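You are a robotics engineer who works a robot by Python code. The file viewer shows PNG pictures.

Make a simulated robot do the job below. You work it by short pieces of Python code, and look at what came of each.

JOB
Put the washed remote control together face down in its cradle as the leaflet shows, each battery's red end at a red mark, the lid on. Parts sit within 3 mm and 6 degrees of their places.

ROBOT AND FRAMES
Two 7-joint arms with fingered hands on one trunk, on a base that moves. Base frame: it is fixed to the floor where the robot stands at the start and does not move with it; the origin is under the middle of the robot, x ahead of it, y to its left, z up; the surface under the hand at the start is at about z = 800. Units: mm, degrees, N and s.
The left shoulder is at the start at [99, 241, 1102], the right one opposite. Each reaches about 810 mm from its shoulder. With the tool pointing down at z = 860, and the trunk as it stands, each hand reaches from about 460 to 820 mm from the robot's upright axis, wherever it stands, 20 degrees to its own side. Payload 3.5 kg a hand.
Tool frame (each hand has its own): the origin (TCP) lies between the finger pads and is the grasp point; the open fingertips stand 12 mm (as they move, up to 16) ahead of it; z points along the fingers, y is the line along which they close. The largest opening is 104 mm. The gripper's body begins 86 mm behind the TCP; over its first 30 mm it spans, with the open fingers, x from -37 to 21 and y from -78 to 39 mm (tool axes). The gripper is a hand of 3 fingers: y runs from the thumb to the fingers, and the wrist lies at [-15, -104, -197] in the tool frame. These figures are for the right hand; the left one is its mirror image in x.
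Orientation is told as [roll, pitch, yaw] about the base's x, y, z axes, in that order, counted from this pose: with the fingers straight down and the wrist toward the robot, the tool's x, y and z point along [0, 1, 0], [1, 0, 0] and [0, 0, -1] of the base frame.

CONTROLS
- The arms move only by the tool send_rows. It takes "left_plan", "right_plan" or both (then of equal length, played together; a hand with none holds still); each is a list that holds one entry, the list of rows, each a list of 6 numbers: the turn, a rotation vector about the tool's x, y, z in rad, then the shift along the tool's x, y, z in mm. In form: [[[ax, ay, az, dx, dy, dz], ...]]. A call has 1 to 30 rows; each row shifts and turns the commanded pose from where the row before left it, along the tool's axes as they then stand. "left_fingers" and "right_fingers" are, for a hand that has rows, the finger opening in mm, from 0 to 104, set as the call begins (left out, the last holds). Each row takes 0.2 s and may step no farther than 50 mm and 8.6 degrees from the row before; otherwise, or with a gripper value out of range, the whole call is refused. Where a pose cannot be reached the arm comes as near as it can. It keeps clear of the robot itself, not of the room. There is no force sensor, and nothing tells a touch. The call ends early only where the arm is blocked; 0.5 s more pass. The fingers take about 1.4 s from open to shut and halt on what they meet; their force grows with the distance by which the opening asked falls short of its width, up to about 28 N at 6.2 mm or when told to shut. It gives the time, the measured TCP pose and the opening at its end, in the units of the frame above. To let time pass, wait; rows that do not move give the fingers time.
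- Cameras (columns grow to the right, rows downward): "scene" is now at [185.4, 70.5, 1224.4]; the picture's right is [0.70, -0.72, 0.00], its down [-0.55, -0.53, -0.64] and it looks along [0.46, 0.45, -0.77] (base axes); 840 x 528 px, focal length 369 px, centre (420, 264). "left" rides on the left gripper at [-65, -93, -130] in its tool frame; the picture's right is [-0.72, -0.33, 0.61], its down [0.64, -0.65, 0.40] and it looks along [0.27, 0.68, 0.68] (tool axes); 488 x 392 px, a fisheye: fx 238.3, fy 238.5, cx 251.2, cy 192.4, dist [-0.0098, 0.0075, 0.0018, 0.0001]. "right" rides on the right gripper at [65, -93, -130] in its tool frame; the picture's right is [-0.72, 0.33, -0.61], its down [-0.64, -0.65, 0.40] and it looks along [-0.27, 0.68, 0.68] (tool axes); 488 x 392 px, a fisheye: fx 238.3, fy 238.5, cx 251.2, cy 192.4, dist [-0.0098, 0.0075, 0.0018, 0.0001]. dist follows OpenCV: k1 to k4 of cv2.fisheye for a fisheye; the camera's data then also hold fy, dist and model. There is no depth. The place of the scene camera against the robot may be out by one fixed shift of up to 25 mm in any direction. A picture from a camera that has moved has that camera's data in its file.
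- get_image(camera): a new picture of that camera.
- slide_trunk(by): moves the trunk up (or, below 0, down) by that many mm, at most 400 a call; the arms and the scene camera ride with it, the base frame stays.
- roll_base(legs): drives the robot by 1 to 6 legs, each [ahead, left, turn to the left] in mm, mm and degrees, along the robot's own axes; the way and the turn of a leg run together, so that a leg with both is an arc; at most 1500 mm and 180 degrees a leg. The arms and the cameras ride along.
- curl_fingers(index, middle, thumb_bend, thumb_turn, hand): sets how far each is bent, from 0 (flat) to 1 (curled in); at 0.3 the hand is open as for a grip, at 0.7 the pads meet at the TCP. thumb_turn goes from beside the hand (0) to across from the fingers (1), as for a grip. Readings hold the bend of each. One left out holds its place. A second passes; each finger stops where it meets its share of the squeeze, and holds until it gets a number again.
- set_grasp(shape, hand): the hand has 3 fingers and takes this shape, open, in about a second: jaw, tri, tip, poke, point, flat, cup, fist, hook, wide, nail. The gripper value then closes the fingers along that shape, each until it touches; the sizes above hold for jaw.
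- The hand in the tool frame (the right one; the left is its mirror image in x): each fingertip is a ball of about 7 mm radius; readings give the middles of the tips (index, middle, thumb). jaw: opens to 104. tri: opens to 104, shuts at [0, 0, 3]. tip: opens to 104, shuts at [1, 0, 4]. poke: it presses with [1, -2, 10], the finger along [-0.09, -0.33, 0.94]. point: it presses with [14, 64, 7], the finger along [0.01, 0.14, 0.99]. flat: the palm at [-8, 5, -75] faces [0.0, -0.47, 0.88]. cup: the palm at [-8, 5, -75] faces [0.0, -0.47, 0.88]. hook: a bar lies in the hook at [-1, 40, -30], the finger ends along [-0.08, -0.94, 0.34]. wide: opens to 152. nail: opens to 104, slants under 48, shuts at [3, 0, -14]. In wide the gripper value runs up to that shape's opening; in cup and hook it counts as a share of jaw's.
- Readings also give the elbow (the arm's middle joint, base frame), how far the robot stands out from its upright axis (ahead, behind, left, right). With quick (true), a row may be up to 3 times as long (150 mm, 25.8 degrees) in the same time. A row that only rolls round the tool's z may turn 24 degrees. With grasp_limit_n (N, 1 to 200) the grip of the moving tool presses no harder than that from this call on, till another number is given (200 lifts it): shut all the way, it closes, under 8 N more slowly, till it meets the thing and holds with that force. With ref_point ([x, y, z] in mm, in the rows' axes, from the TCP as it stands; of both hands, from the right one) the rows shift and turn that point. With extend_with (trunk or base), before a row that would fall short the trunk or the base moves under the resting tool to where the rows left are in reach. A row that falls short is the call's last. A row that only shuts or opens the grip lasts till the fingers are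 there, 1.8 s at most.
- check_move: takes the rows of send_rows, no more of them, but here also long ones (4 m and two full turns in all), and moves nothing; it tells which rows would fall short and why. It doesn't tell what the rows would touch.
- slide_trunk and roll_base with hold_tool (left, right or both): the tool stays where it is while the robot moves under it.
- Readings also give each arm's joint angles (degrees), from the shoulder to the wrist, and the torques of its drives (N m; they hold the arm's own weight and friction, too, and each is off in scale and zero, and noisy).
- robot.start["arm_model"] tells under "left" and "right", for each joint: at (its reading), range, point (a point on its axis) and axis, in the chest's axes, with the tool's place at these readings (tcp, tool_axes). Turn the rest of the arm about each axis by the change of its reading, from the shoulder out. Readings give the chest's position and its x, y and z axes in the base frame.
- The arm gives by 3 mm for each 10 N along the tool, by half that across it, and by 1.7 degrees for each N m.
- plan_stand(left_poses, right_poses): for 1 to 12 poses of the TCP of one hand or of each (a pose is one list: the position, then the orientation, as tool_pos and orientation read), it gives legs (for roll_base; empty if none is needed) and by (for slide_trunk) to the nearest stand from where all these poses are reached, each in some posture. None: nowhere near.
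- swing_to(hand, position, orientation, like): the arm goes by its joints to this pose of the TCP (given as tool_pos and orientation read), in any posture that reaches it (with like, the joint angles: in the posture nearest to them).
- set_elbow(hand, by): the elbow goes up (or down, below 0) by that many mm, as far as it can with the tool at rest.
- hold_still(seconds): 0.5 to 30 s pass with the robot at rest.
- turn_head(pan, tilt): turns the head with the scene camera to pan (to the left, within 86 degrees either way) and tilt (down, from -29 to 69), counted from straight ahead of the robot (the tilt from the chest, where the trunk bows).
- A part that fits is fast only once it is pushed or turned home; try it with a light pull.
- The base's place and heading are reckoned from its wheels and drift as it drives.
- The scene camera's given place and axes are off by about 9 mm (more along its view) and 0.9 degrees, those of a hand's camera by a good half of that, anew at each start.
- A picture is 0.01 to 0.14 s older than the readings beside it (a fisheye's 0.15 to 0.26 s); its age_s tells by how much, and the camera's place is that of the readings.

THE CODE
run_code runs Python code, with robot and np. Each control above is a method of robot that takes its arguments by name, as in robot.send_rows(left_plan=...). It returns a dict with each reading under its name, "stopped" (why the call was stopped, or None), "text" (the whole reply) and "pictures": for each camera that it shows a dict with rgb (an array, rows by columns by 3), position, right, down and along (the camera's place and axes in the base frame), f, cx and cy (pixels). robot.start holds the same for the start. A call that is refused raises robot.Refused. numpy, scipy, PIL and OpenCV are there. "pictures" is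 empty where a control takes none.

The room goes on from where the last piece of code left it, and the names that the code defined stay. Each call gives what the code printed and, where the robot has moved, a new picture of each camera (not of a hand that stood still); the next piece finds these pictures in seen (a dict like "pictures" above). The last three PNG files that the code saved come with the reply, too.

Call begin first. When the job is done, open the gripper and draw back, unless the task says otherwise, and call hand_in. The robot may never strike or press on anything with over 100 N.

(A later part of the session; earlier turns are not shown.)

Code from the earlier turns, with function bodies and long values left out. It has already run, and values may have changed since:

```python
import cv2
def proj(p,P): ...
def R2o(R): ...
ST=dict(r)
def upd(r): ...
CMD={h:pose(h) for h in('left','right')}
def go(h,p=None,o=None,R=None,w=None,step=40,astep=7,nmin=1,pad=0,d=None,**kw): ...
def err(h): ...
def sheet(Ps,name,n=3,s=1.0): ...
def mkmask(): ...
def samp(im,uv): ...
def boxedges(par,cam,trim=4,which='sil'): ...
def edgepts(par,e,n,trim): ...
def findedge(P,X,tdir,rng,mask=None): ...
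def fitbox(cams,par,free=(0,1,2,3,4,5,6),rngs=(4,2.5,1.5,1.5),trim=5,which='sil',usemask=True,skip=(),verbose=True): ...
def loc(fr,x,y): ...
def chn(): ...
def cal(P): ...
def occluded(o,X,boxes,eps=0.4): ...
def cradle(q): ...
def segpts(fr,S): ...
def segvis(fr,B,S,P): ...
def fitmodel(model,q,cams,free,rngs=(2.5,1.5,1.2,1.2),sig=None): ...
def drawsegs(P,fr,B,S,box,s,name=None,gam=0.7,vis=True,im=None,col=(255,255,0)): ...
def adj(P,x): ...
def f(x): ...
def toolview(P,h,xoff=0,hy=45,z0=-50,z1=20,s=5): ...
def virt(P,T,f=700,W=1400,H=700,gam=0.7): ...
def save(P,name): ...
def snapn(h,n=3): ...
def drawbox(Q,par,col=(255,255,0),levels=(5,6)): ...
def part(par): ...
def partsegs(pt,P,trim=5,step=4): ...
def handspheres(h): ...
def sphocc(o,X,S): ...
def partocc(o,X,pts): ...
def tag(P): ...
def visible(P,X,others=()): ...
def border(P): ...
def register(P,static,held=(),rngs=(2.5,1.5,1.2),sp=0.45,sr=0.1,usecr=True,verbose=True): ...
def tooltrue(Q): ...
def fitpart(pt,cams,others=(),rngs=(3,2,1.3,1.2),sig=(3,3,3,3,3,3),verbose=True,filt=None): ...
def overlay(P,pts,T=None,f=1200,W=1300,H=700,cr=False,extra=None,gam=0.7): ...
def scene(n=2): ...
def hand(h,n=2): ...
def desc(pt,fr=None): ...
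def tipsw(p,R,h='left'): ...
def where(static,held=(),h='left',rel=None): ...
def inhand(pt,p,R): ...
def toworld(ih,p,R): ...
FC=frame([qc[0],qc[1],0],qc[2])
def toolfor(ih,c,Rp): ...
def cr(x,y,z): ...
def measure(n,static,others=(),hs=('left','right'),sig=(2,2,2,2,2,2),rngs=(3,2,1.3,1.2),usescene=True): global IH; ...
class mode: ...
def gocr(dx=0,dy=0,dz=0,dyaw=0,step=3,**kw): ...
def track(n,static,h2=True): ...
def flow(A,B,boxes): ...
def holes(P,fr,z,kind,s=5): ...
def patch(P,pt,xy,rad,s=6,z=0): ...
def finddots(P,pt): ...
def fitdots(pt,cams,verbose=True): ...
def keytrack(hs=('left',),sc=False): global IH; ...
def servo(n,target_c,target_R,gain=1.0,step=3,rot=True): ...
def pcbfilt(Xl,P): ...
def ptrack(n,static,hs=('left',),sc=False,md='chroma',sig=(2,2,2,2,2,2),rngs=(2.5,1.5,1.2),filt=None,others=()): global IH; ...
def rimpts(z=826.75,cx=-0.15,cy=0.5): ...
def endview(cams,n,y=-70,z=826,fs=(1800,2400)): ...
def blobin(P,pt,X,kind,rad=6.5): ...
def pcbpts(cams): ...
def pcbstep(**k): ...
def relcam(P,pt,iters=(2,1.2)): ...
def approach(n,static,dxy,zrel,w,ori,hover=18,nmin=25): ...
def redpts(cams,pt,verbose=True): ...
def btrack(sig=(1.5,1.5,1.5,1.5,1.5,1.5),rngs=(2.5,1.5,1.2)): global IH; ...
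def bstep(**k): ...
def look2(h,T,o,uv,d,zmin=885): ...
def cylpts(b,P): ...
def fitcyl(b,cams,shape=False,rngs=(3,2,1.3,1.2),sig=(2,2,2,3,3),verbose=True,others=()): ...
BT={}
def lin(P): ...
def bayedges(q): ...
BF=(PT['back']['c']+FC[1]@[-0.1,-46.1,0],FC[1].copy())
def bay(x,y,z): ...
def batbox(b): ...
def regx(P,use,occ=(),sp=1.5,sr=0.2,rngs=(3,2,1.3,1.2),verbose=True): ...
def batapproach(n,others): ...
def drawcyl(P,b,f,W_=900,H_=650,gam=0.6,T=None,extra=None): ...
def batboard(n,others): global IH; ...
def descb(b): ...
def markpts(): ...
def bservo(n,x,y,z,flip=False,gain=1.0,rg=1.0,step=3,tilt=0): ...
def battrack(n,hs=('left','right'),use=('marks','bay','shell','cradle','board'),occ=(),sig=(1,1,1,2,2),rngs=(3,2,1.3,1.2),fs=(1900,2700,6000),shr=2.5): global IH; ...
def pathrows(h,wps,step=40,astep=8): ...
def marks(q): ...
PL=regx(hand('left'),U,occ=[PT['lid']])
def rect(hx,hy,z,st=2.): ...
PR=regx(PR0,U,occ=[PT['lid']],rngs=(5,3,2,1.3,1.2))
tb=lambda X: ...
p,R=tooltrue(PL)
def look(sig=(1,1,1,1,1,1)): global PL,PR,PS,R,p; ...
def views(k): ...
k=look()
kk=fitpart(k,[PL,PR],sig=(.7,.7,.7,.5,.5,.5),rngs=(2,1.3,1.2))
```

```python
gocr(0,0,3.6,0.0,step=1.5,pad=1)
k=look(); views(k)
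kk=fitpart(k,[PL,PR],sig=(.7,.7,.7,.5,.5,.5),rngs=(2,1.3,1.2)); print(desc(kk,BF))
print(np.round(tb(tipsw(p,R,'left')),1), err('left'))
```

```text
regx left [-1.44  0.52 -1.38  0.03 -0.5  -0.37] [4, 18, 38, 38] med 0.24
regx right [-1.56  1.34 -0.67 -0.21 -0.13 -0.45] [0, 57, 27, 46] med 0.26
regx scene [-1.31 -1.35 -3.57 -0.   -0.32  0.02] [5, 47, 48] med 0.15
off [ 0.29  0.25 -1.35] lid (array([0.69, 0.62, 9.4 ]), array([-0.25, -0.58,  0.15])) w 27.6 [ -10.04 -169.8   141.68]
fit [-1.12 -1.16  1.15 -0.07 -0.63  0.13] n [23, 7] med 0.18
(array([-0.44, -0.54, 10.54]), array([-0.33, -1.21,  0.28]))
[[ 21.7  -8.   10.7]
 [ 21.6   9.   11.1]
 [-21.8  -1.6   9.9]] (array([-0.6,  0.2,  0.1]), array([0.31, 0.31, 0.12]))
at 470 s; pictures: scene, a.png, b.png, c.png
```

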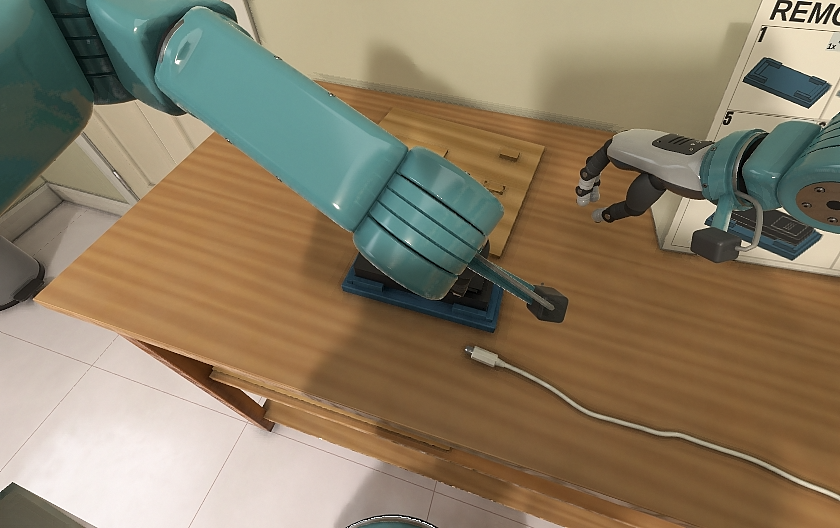

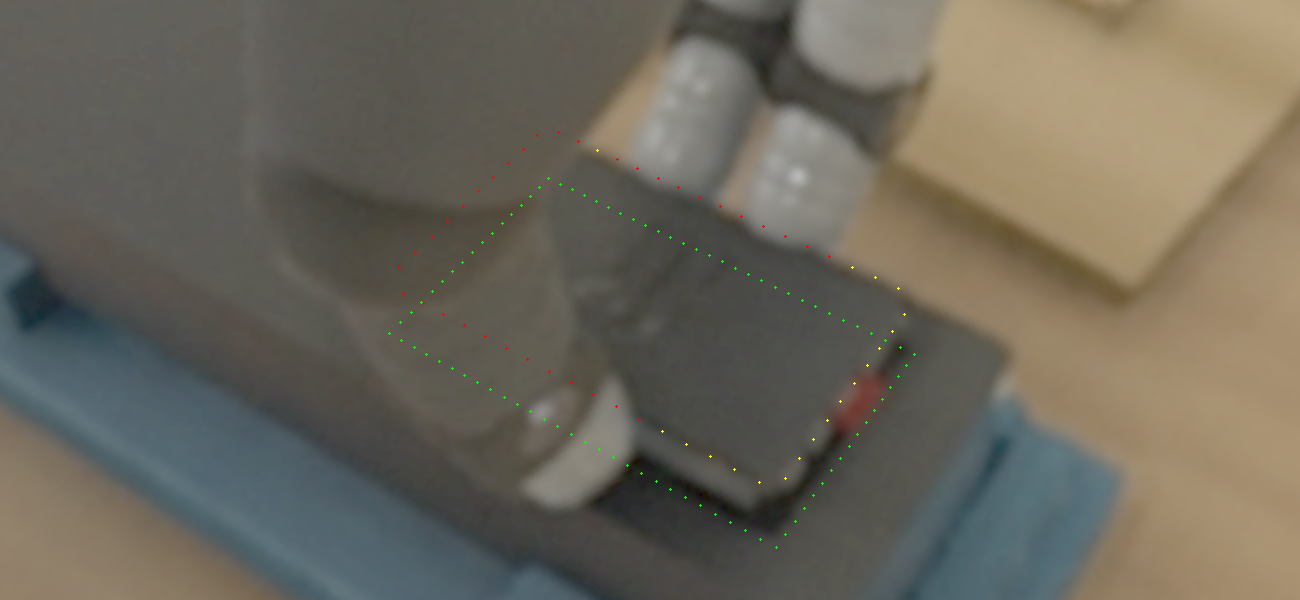

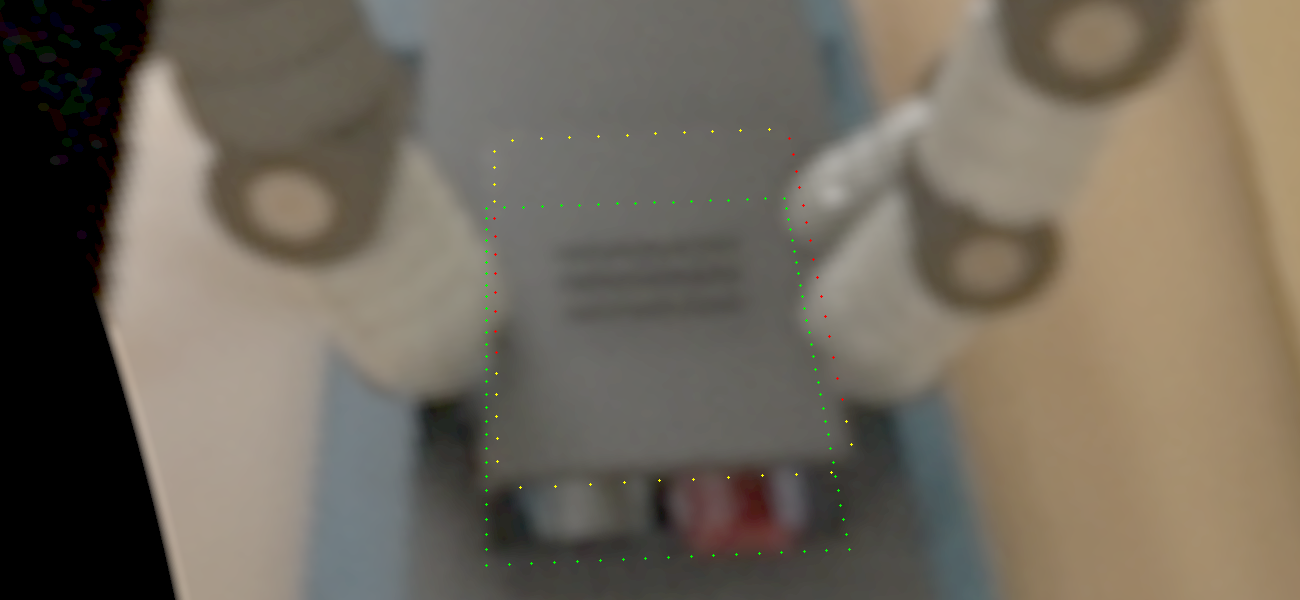

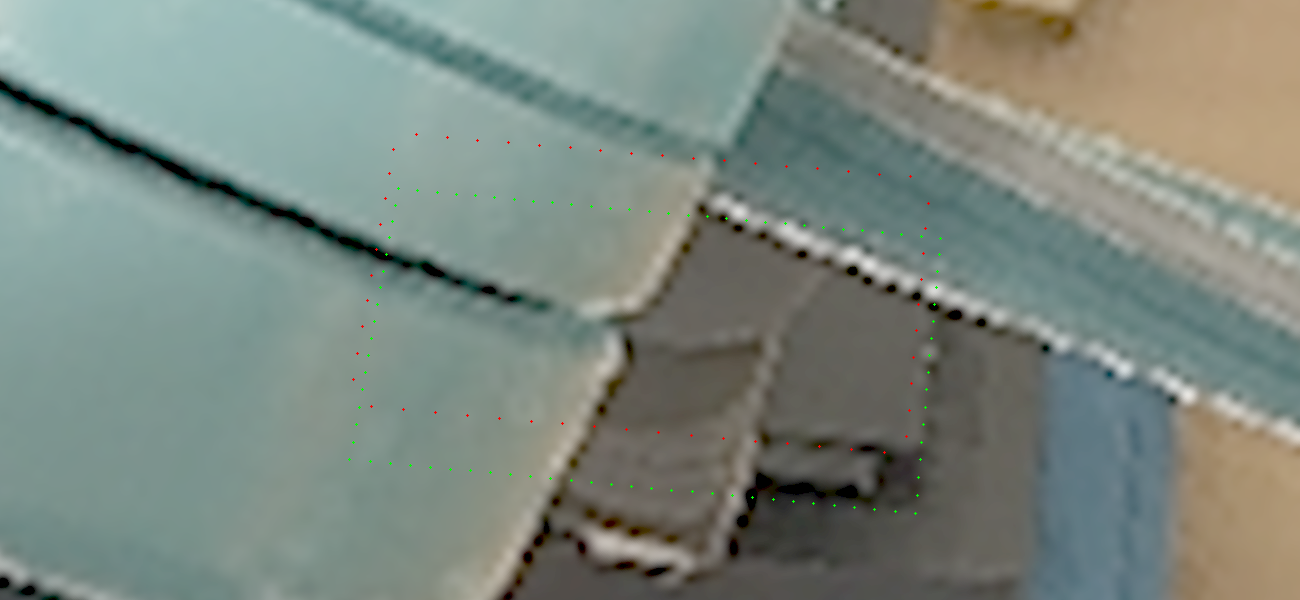

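```python
go('left',w=37,pad=3)
print(ST['left_width'],err('left'))
go('left',d=[0,0,14],step=5,pad=1)
L0,R0_,S0=hand('left',3),hand('right',3),scene()
U2=('shell','cradle','board')
PL=regx(L0,U2); PR=regx(R0_,U2,sp=3,sr=0.4,rngs=(5,3,2,1.3,1.2)); PS=regx(S0,U2,sp=3,sr=0.4,rngs=(4,3,2,1.3,1.2))
ex=rect(16.5,27.6,0,st=6)
save(overlay(PL,[],T=bay(0,0,0),f=1500,gam=0.45,H=600,extra=ex),'a.png'); save(overlay(PR,[],T=bay(0,0,0),f=2200,gam=0.45,H=600,extra=ex),'b.png'); save(overlay(PS,[],T=bay(0,0,0),f=4500,gam=0.45,H=600,extra=ex),'c.png')
```

```text
34.5 (array([-0.6,  0.2, -0.1]), array([0.31, 0.31, 0.12]))
regx left [-0.1   0.04 -1.35  0.2   0.14 -0.17] [31, 36, 39] med 0.17
regx right [-1.08  1.35 -1.54 -0.06 -0.08 -0.38] [60, 30, 43] med 0.27
regx scene [-2.08  0.28 -6.47 -0.07 -0.57 -0.01] [14, 53, 41] med 0.43
at 473 s; pictures: scene, left, a.png, b.png, c.png
```

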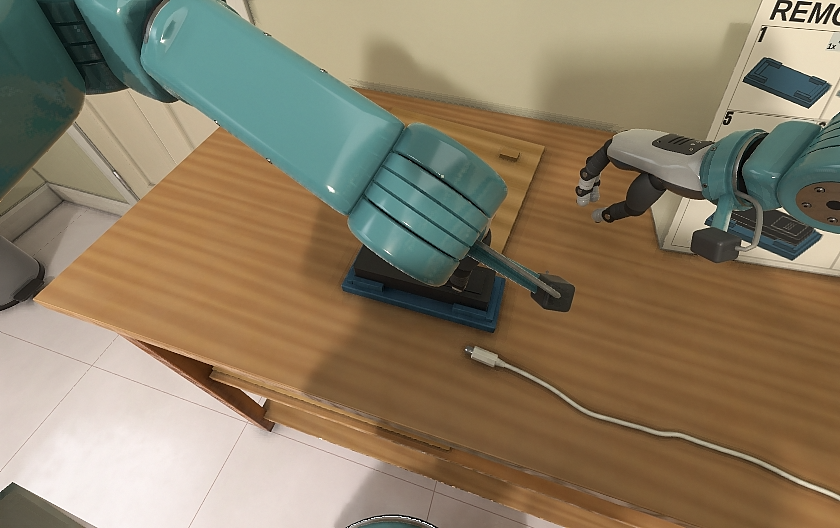

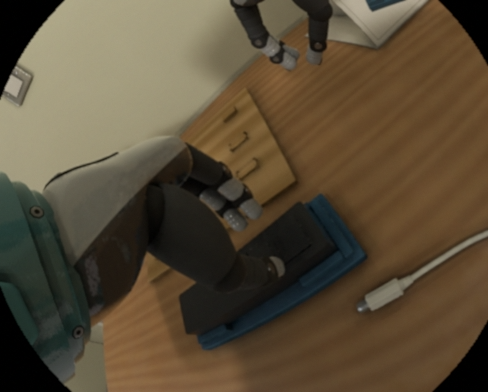

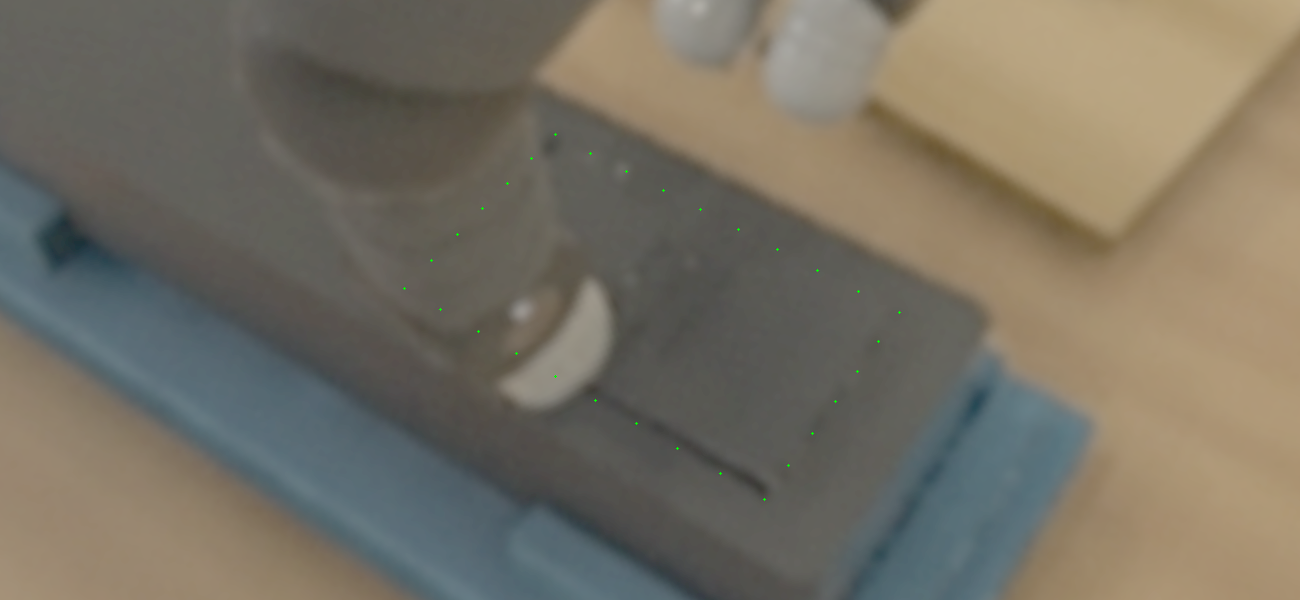

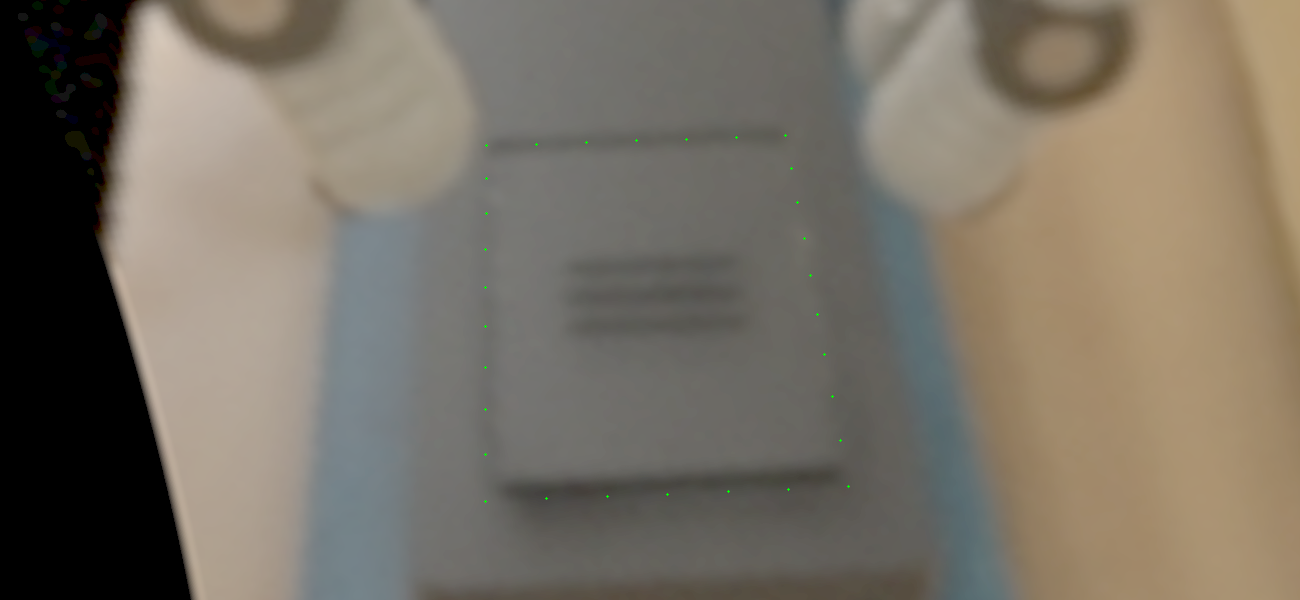

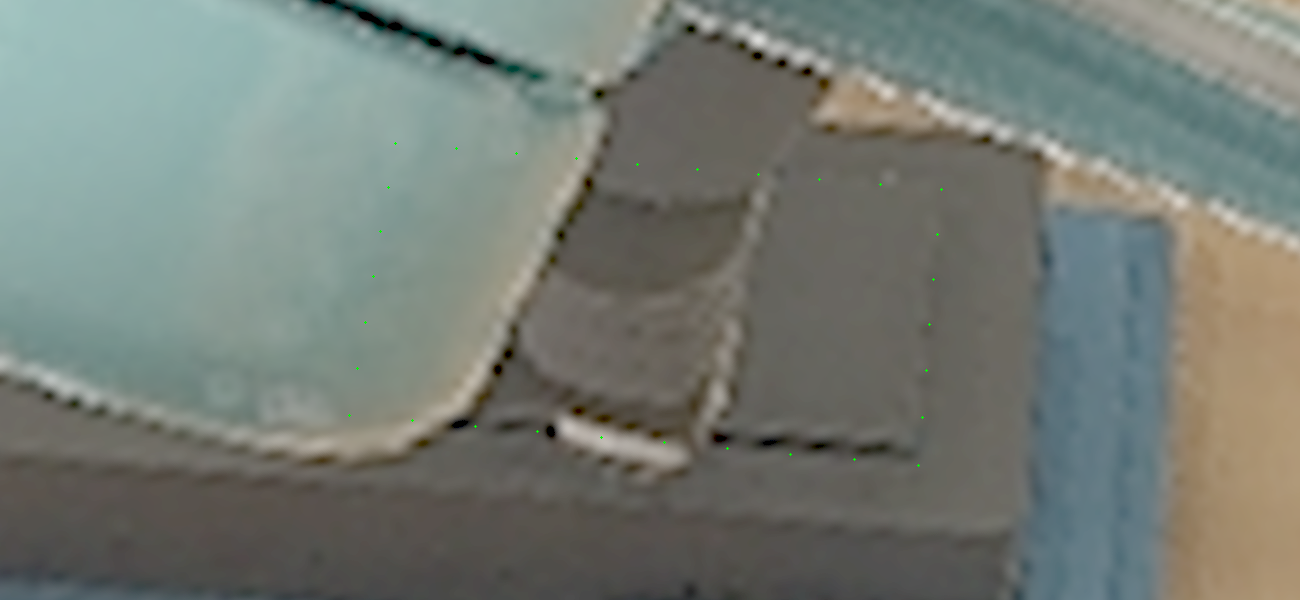

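```python
POVER=CMD['left']
gocr(55,0,2,step=15,pad=2)
def look2(n=4):
    global PL,PR,PS
    L0,R0_,S0=hand('left',n),hand('right',n),scene(3)
    PL=regx(L0,U2); PR=regx(R0_,U2,sp=3,sr=0.4,rngs=(5,3,2,1.3,1.2)); PS=regx(S0,U2,sp=3,sr=0.4,rngs=(4,3,2,1.3,1.2))
def stretch(im,lo=None,hi=None):
    g=im.astype(float); h,w=g.shape[:2]; m=np.median(g[h//3:2*h//3,w//3:2*w//3]); return np.clip((g-m)*3.5+140,0,255).astype(np.uint8)
def views2():
    ex=rect(16.5,27.6,0,st=8)
    for nm,P_,f_ in (('a',PL,1800),('b',PR,2400),('c',PS,5000)):
        Q=virt(P_,bay(0,0,0),f_,1100,700,0.5); im=stretch(Q['rgb'])
        for u in proj(Q,np.array(ex)): cv2.circle(im,(int(round(u[0])),int(round(u[1]))),1,(0,255,0),-1)
        save(im,nm+'.png')
look2(); views2()
```

```text
regx left [-1.07  0.57 -0.73  0.02  0.02 -0.15] [50, 29, 60] med 0.21
regx right [-1.17  1.95 -1.3  -0.14  0.   -0.3 ] [45, 36, 65] med 0.23
regx scene [ 3.66  3.1  -3.14 -0.31  0.27 -0.28] [64, 46, 41] med 0.2
at 476 s; pictures: scene, left, a.png, b.png, c.png
```

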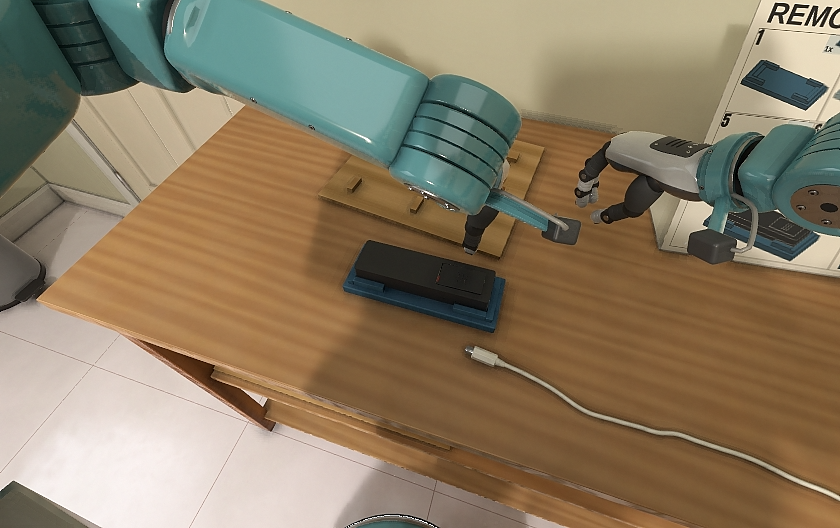

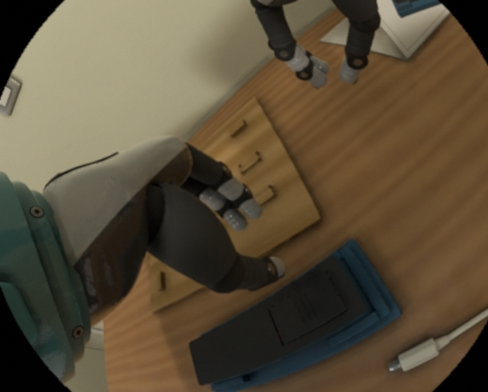

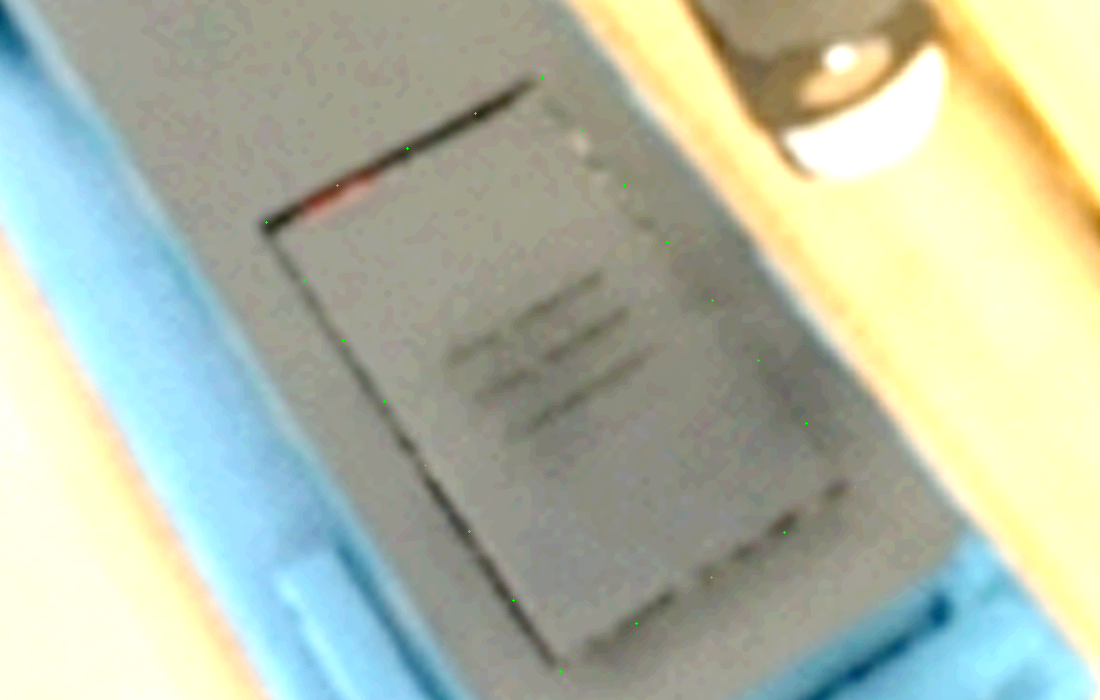

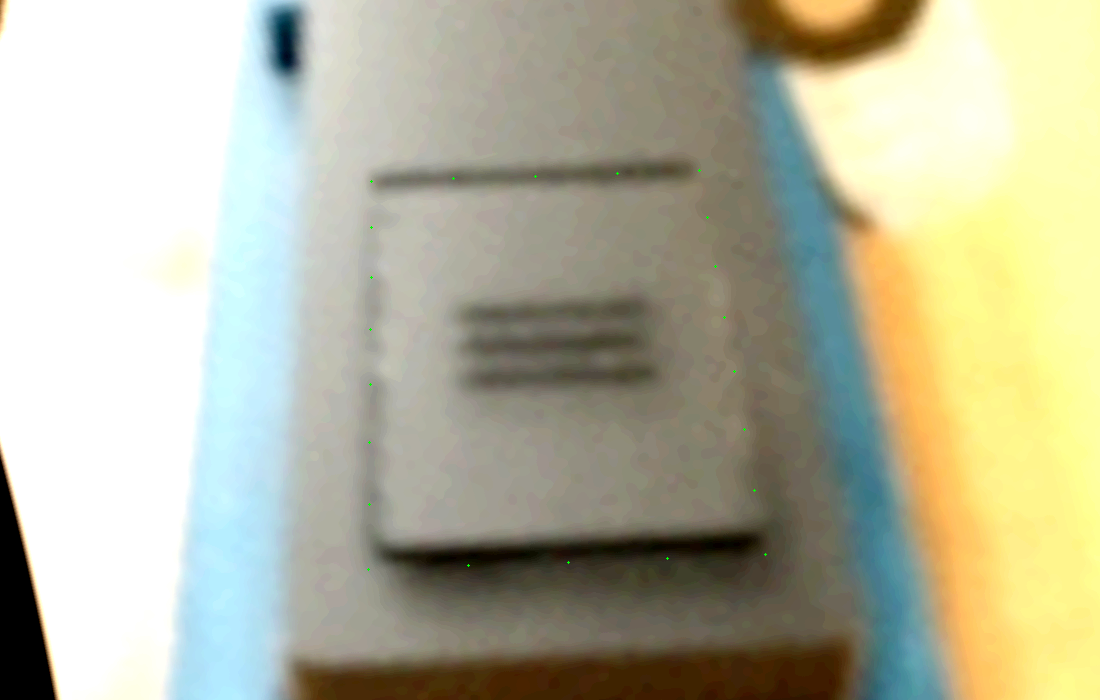

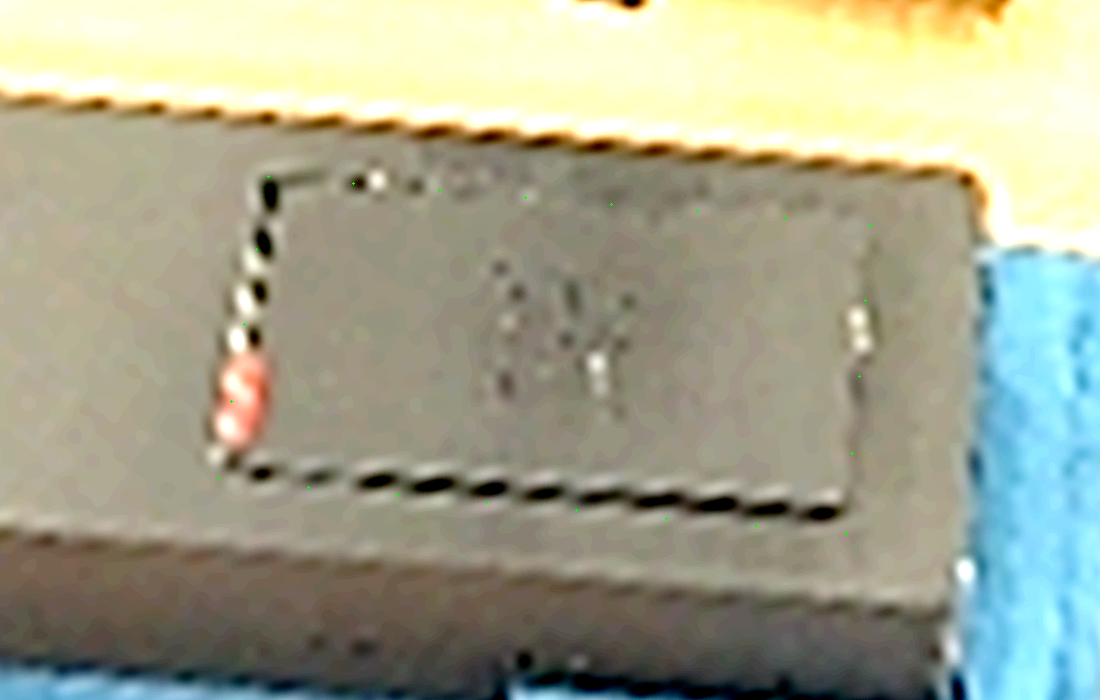

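```python
print(POVER[0],R2o(POVER[1]))
tg=bay(0.3,-17,0)
go('left',[tg[0]-0.4,tg[1]-0.3,868],[0,-1.1,13],w=3,step=15,pad=2,grasp_limit_n=10)
go('left',[tg[0]-0.4,tg[1]-0.3,858.5],step=4,pad=1); print(err('left'),ST['left_width'])
e0=err('left')[0][2]
for i in range(8):
    go('left',d=[0,0,-0.7],step=1); e=err('left')[0]; print(CMD['left'][0][2],e)
    if e[2]-e0>0.9: break
PL=regx(hand('left',3),U2); p,R=tooltrue(PL); print(np.round(tb(tipsw(p,R,'left')),1))
R1=hand('right',3); PR=regx(R1,U2,sp=3,sr=0.4,rngs=(5,3,2,1.3,1.2))
ex=rect(16.5,27.6,0,st=6)
save(overlay(PL,[],T=bay(0,-10,0),f=1500,gam=0.45,H=600,extra=ex),'a.png'); save(overlay(PR,[],T=bay(0,-10,0),f=2200,gam=0.45,H=600,extra=ex),'b.png')
```

```text
[391.35 226.23 870.41] [-0.27 -2.33 12.8 ]
(array([-0.2,  0.2, -1.7]), array([ 0.19,  0.04, -0.1 ])) 3.9
857.8 [-0.1  0.2 -1.1]
857.0999999999999 [ 1.  -1.  -0.2]
regx left [-0.07  1.61 -0.93  0.06  0.08 -0.3 ] [28, 32, 33] med 0.14
[[  9.  -22.6   9.2]
 [ 10.6  -5.6  11. ]
 [ -7.7 -16.5  11.1]]
regx right [-2.01  1.89 -1.27 -0.13 -0.1  -0.48] [33, 22, 46] med 0.19
at 480 s; pictures: scene, left, a.png, b.png
```

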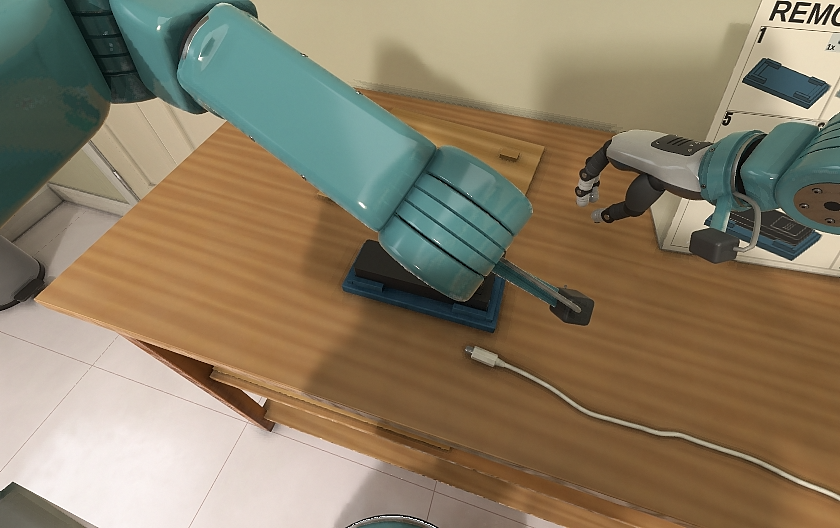

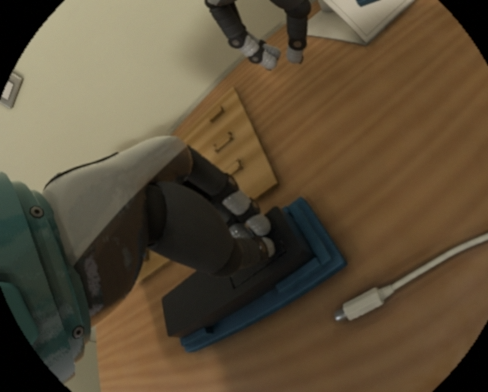

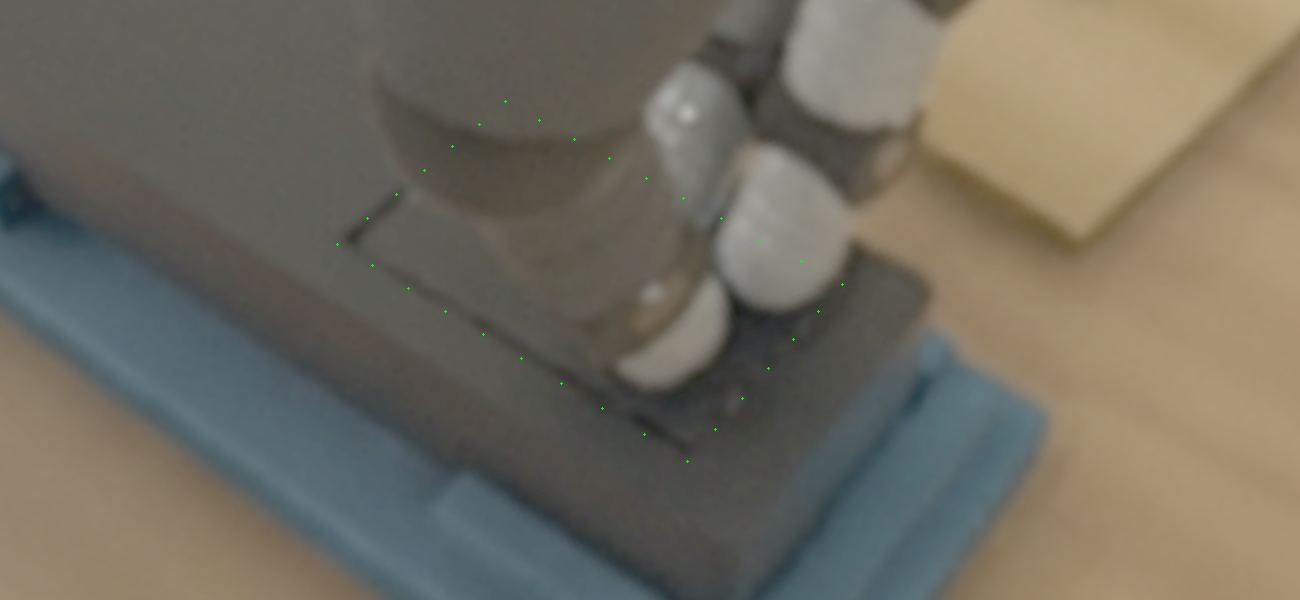

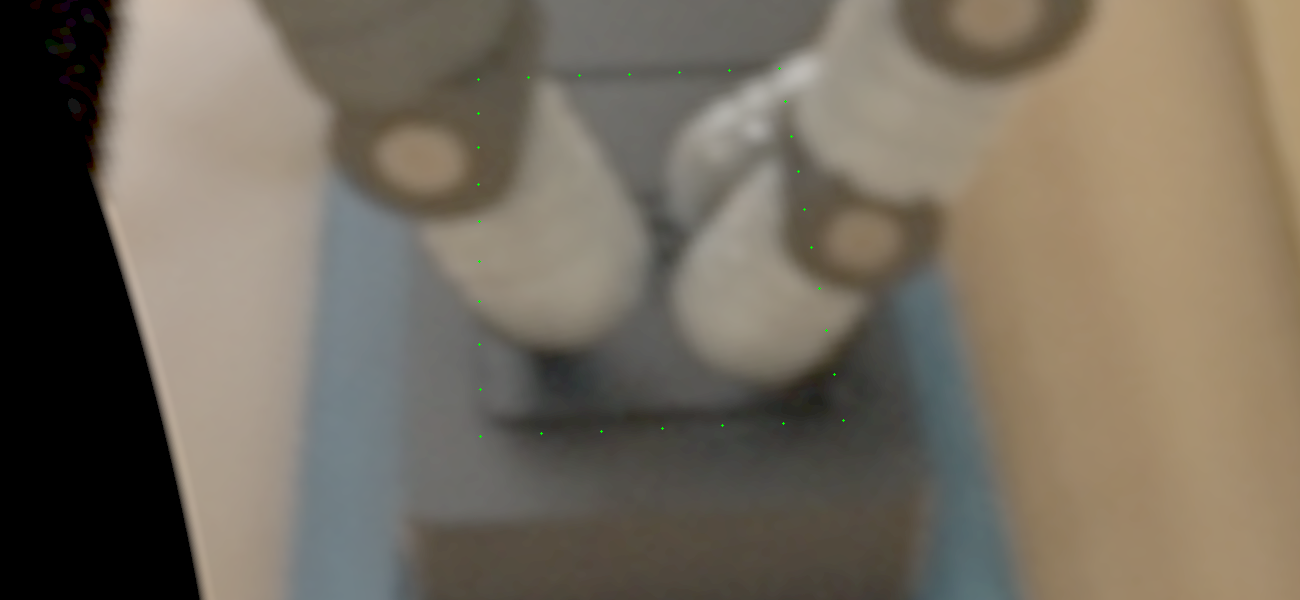

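```python
ims=[]
def snapR():
    P_=adj(hand('right',2),np.zeros(6)); P_=dict(P_); 
    for key in ('position','right','down','along'): P_[key]=PR[key]
    ims.append(stretch(virt(P_,bay(0,-10,0),1600,450,400,0.5)['rgb']))
snapR()
gocr(0,0,-0.7,step=1); print(err('left')[0]@FC[1]); snapR()
for i in range(4):
    gocr(0,0.8,0,step=1); print(err('left')[0]@FC[1]); snapR()
sheet(ims,'a.png',3)
```

```text
[ 0.82 -1.32  0.4 ]
[ 0.64 -1.69  0.5 ]
[ 0.38 -2.35  0.9 ]
[ 1.88  0.59 -1.9 ]
[ 0.49 -0.52 -1.3 ]
at 488 s; pictures: scene, left, a.png
```

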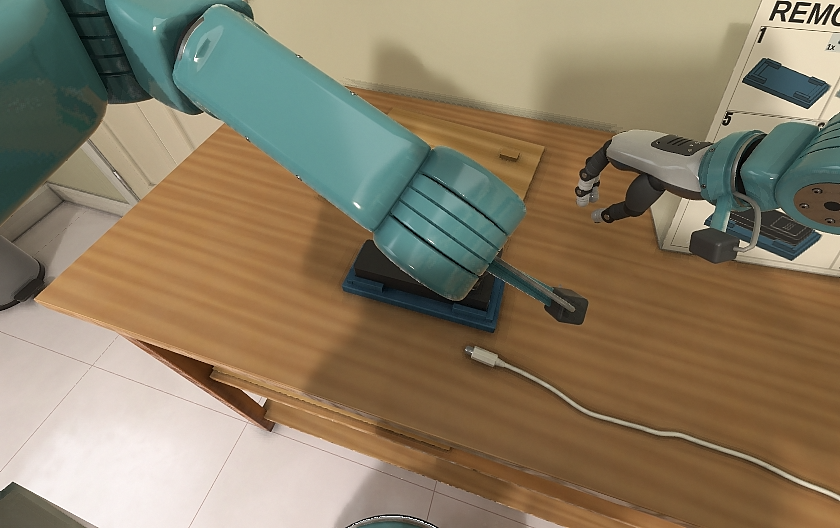

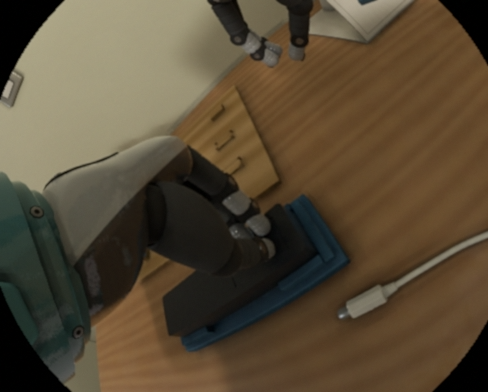

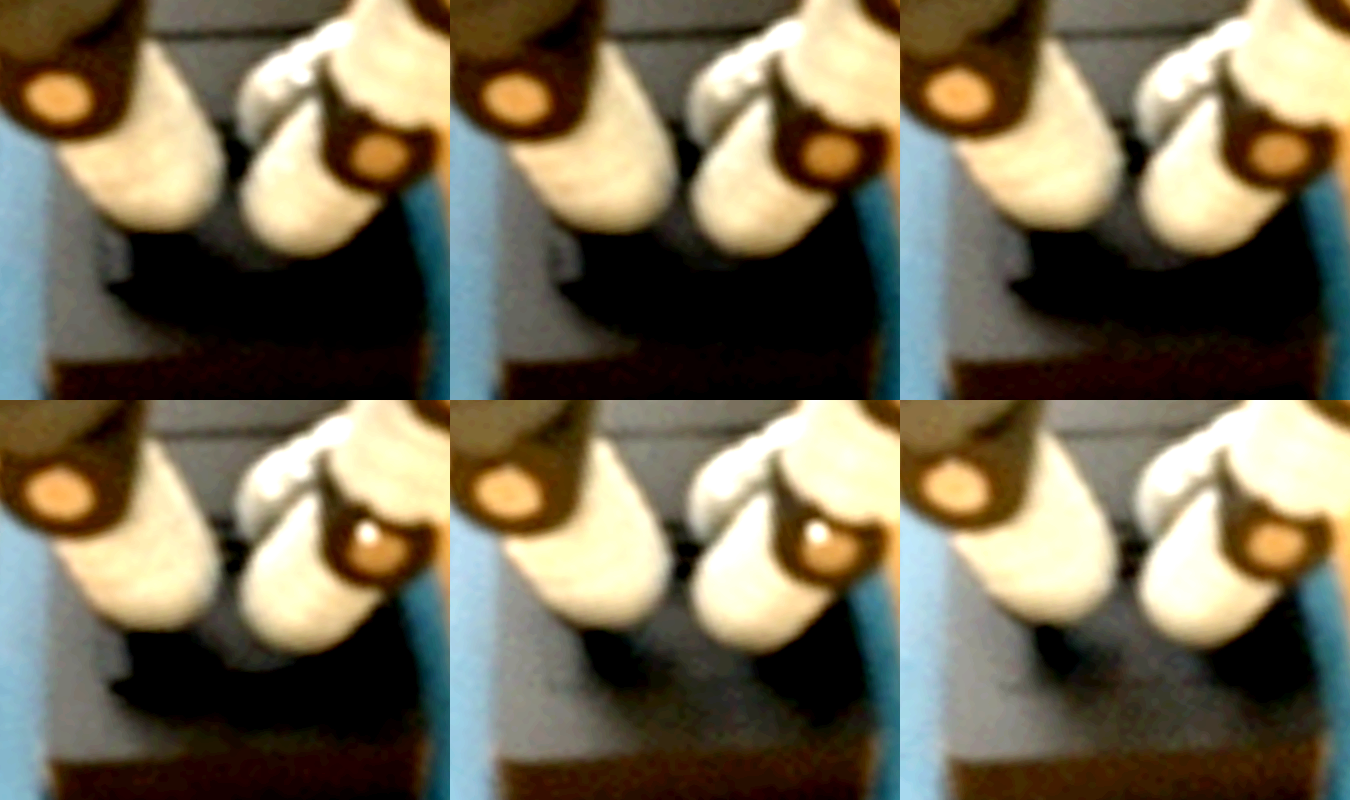

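```python
PDRAG=CMD['left']
gocr(0,0,14,step=5)
gocr(55,14,0,step=15,pad=2)
look2(); views2()
```

```text
regx left [-1.43  0.16 -0.76 -0.04 -0.12 -0.12] [49, 32, 61] med 0.24
regx right [-1.14  1.85 -0.77 -0.2  -0.01 -0.35] [62, 44, 52] med 0.24
regx scene [ 3.45 -0.69 -3.13  0.04  0.24 -0.01] [64, 50, 46] med 0.23
at 491 s; pictures: scene, left, a.png, b.png, c.png
```

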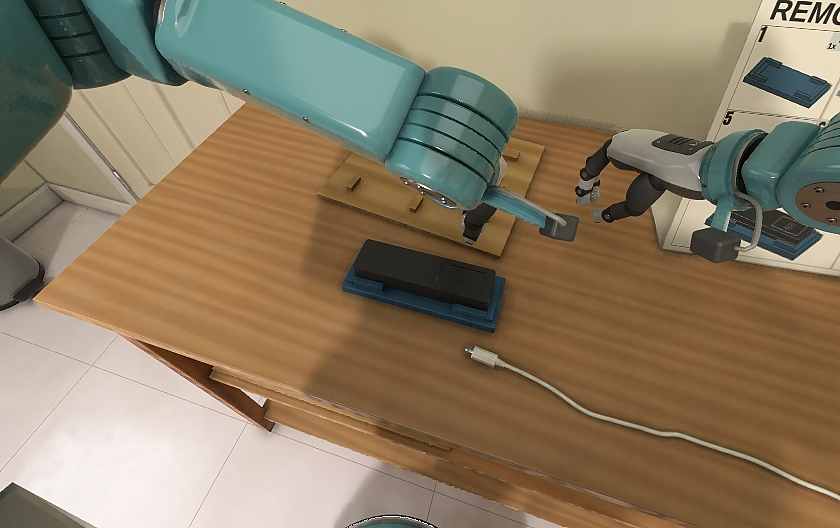

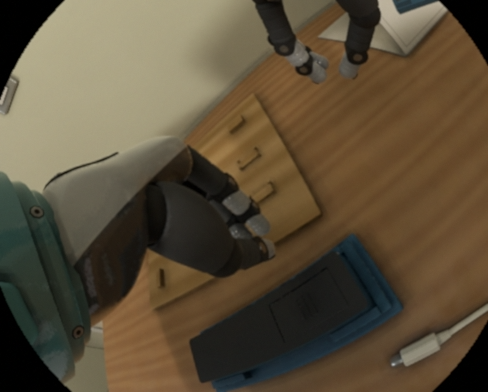

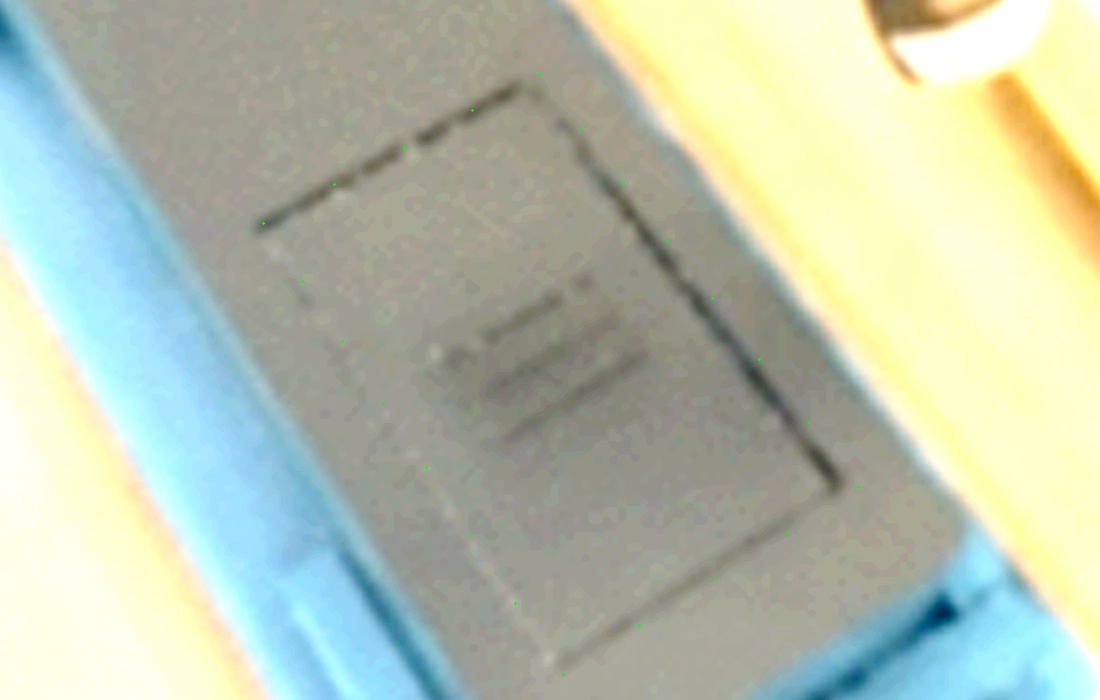

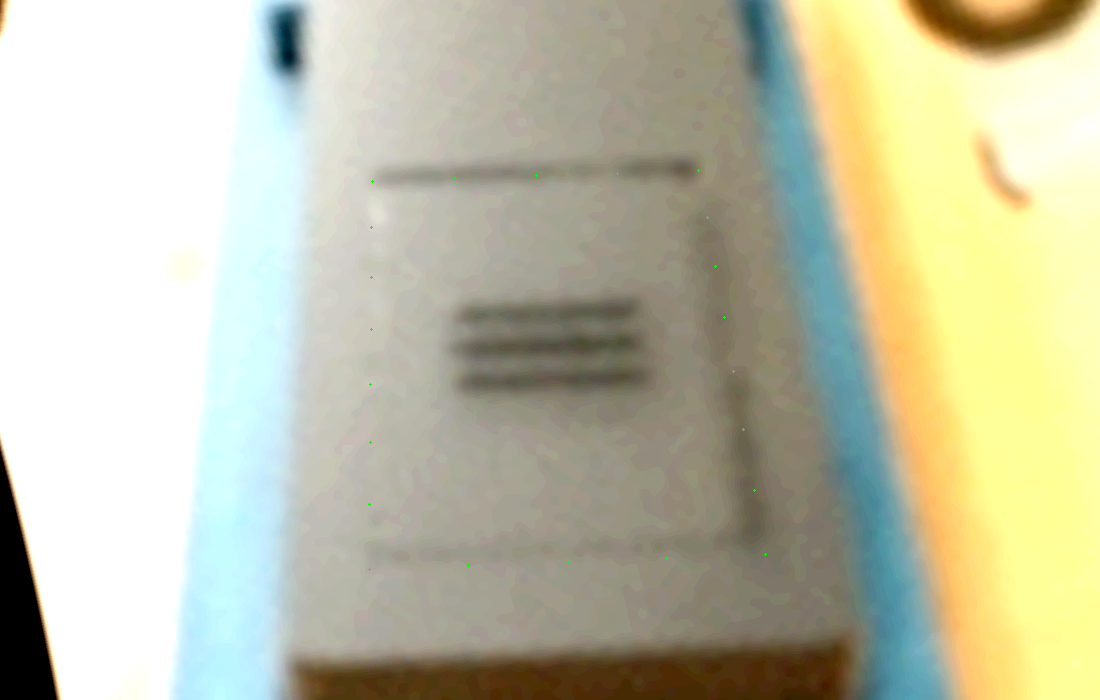

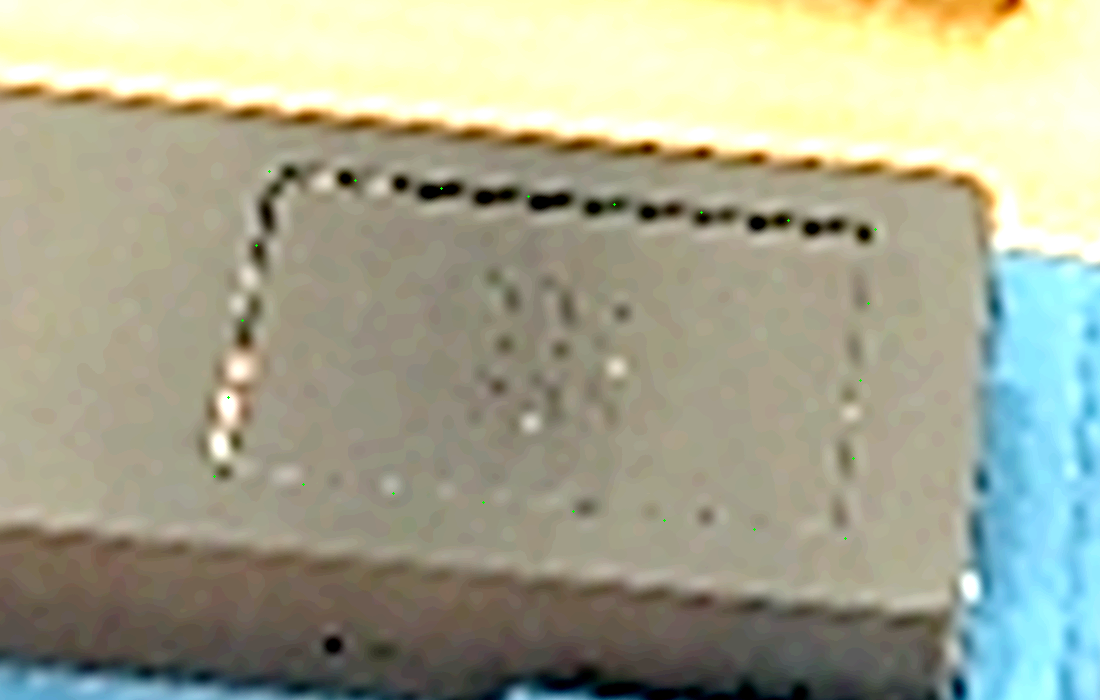

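```python
tg=bay(0,-1.5,0)
go('left',[tg[0]-0.4,tg[1]-0.3,868],[0,-1.1,13],step=15,pad=1)
go('left',[tg[0]-0.4,tg[1]-0.3,858.5],step=4,pad=1); print(CMD['left'][0][2],err('left')[0]@FC[1])
for i in range(9):
    go('left',d=[0,0,-1.0],step=1); e=err('left')[0]@FC[1]; print(CMD['left'][0][2],e,ST['left_width'])
    if e[2]>4.0: break
upd(robot.hold_still(seconds=0.8)); print(err('left')[0]@FC[1])
PL=regx(hand('left',2),U2); PR=regx(hand('right',2),U2,sp=3,sr=0.4,rngs=(5,3,2,1.3,1.2))
ex=rect(16.5,27.6,0,st=6)
save(overlay(PR,[],T=bay(0,0,0),f=2200,gam=0.45,H=600,extra=ex),'b.png')
gocr(0,0,8,step=2); gocr(0,0,12,step=6)
gocr(55,0,0,step=15,pad=2)
look2(); views2()
```

```text
858.5 [ 0.82  0.02 -0.4 ]
857.5 [ 0.53  0.08 -0.3 ] 3.8
856.5 [ 1.11 -0.97 -0.5 ] 3.8
855.5 [ 0.82 -1.32 -0.3 ] 3.8
854.5 [ 0.62 -0.86  0.6 ] 4.2
853.5 [ 0.48 -1.03  1.6 ] 2.6
852.5 [ 1.09 -1.07  2.6 ] 2.3
851.5 [ 0.87 -1.12  3.5 ] 2.7
850.5 [ 0.55 -1.15  4.3 ] 3.3
[ 0.41 -1.33  4.5 ]
regx left [ 0.22  0.13  0.59  0.23  0.09 -0.28] [27, 39, 34] med 0.16
regx right [-1.42  1.64 -1.21 -0.1  -0.03 -0.39] [33, 26, 53] med 0.22
regx left [-1.95  0.34 -1.23  0.11 -0.1  -0.21] [53, 34, 61] med 0.22
regx right [-1.59  1.61 -0.31 -0.26 -0.04 -0.37] [62, 45, 47] med 0.27
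regx scene [ 2.84 -1.36 -4.59  0.2   0.15 -0.06] [63, 50, 49] med 0.31
at 504 s; pictures: scene, a.png, b.png, c.png
```

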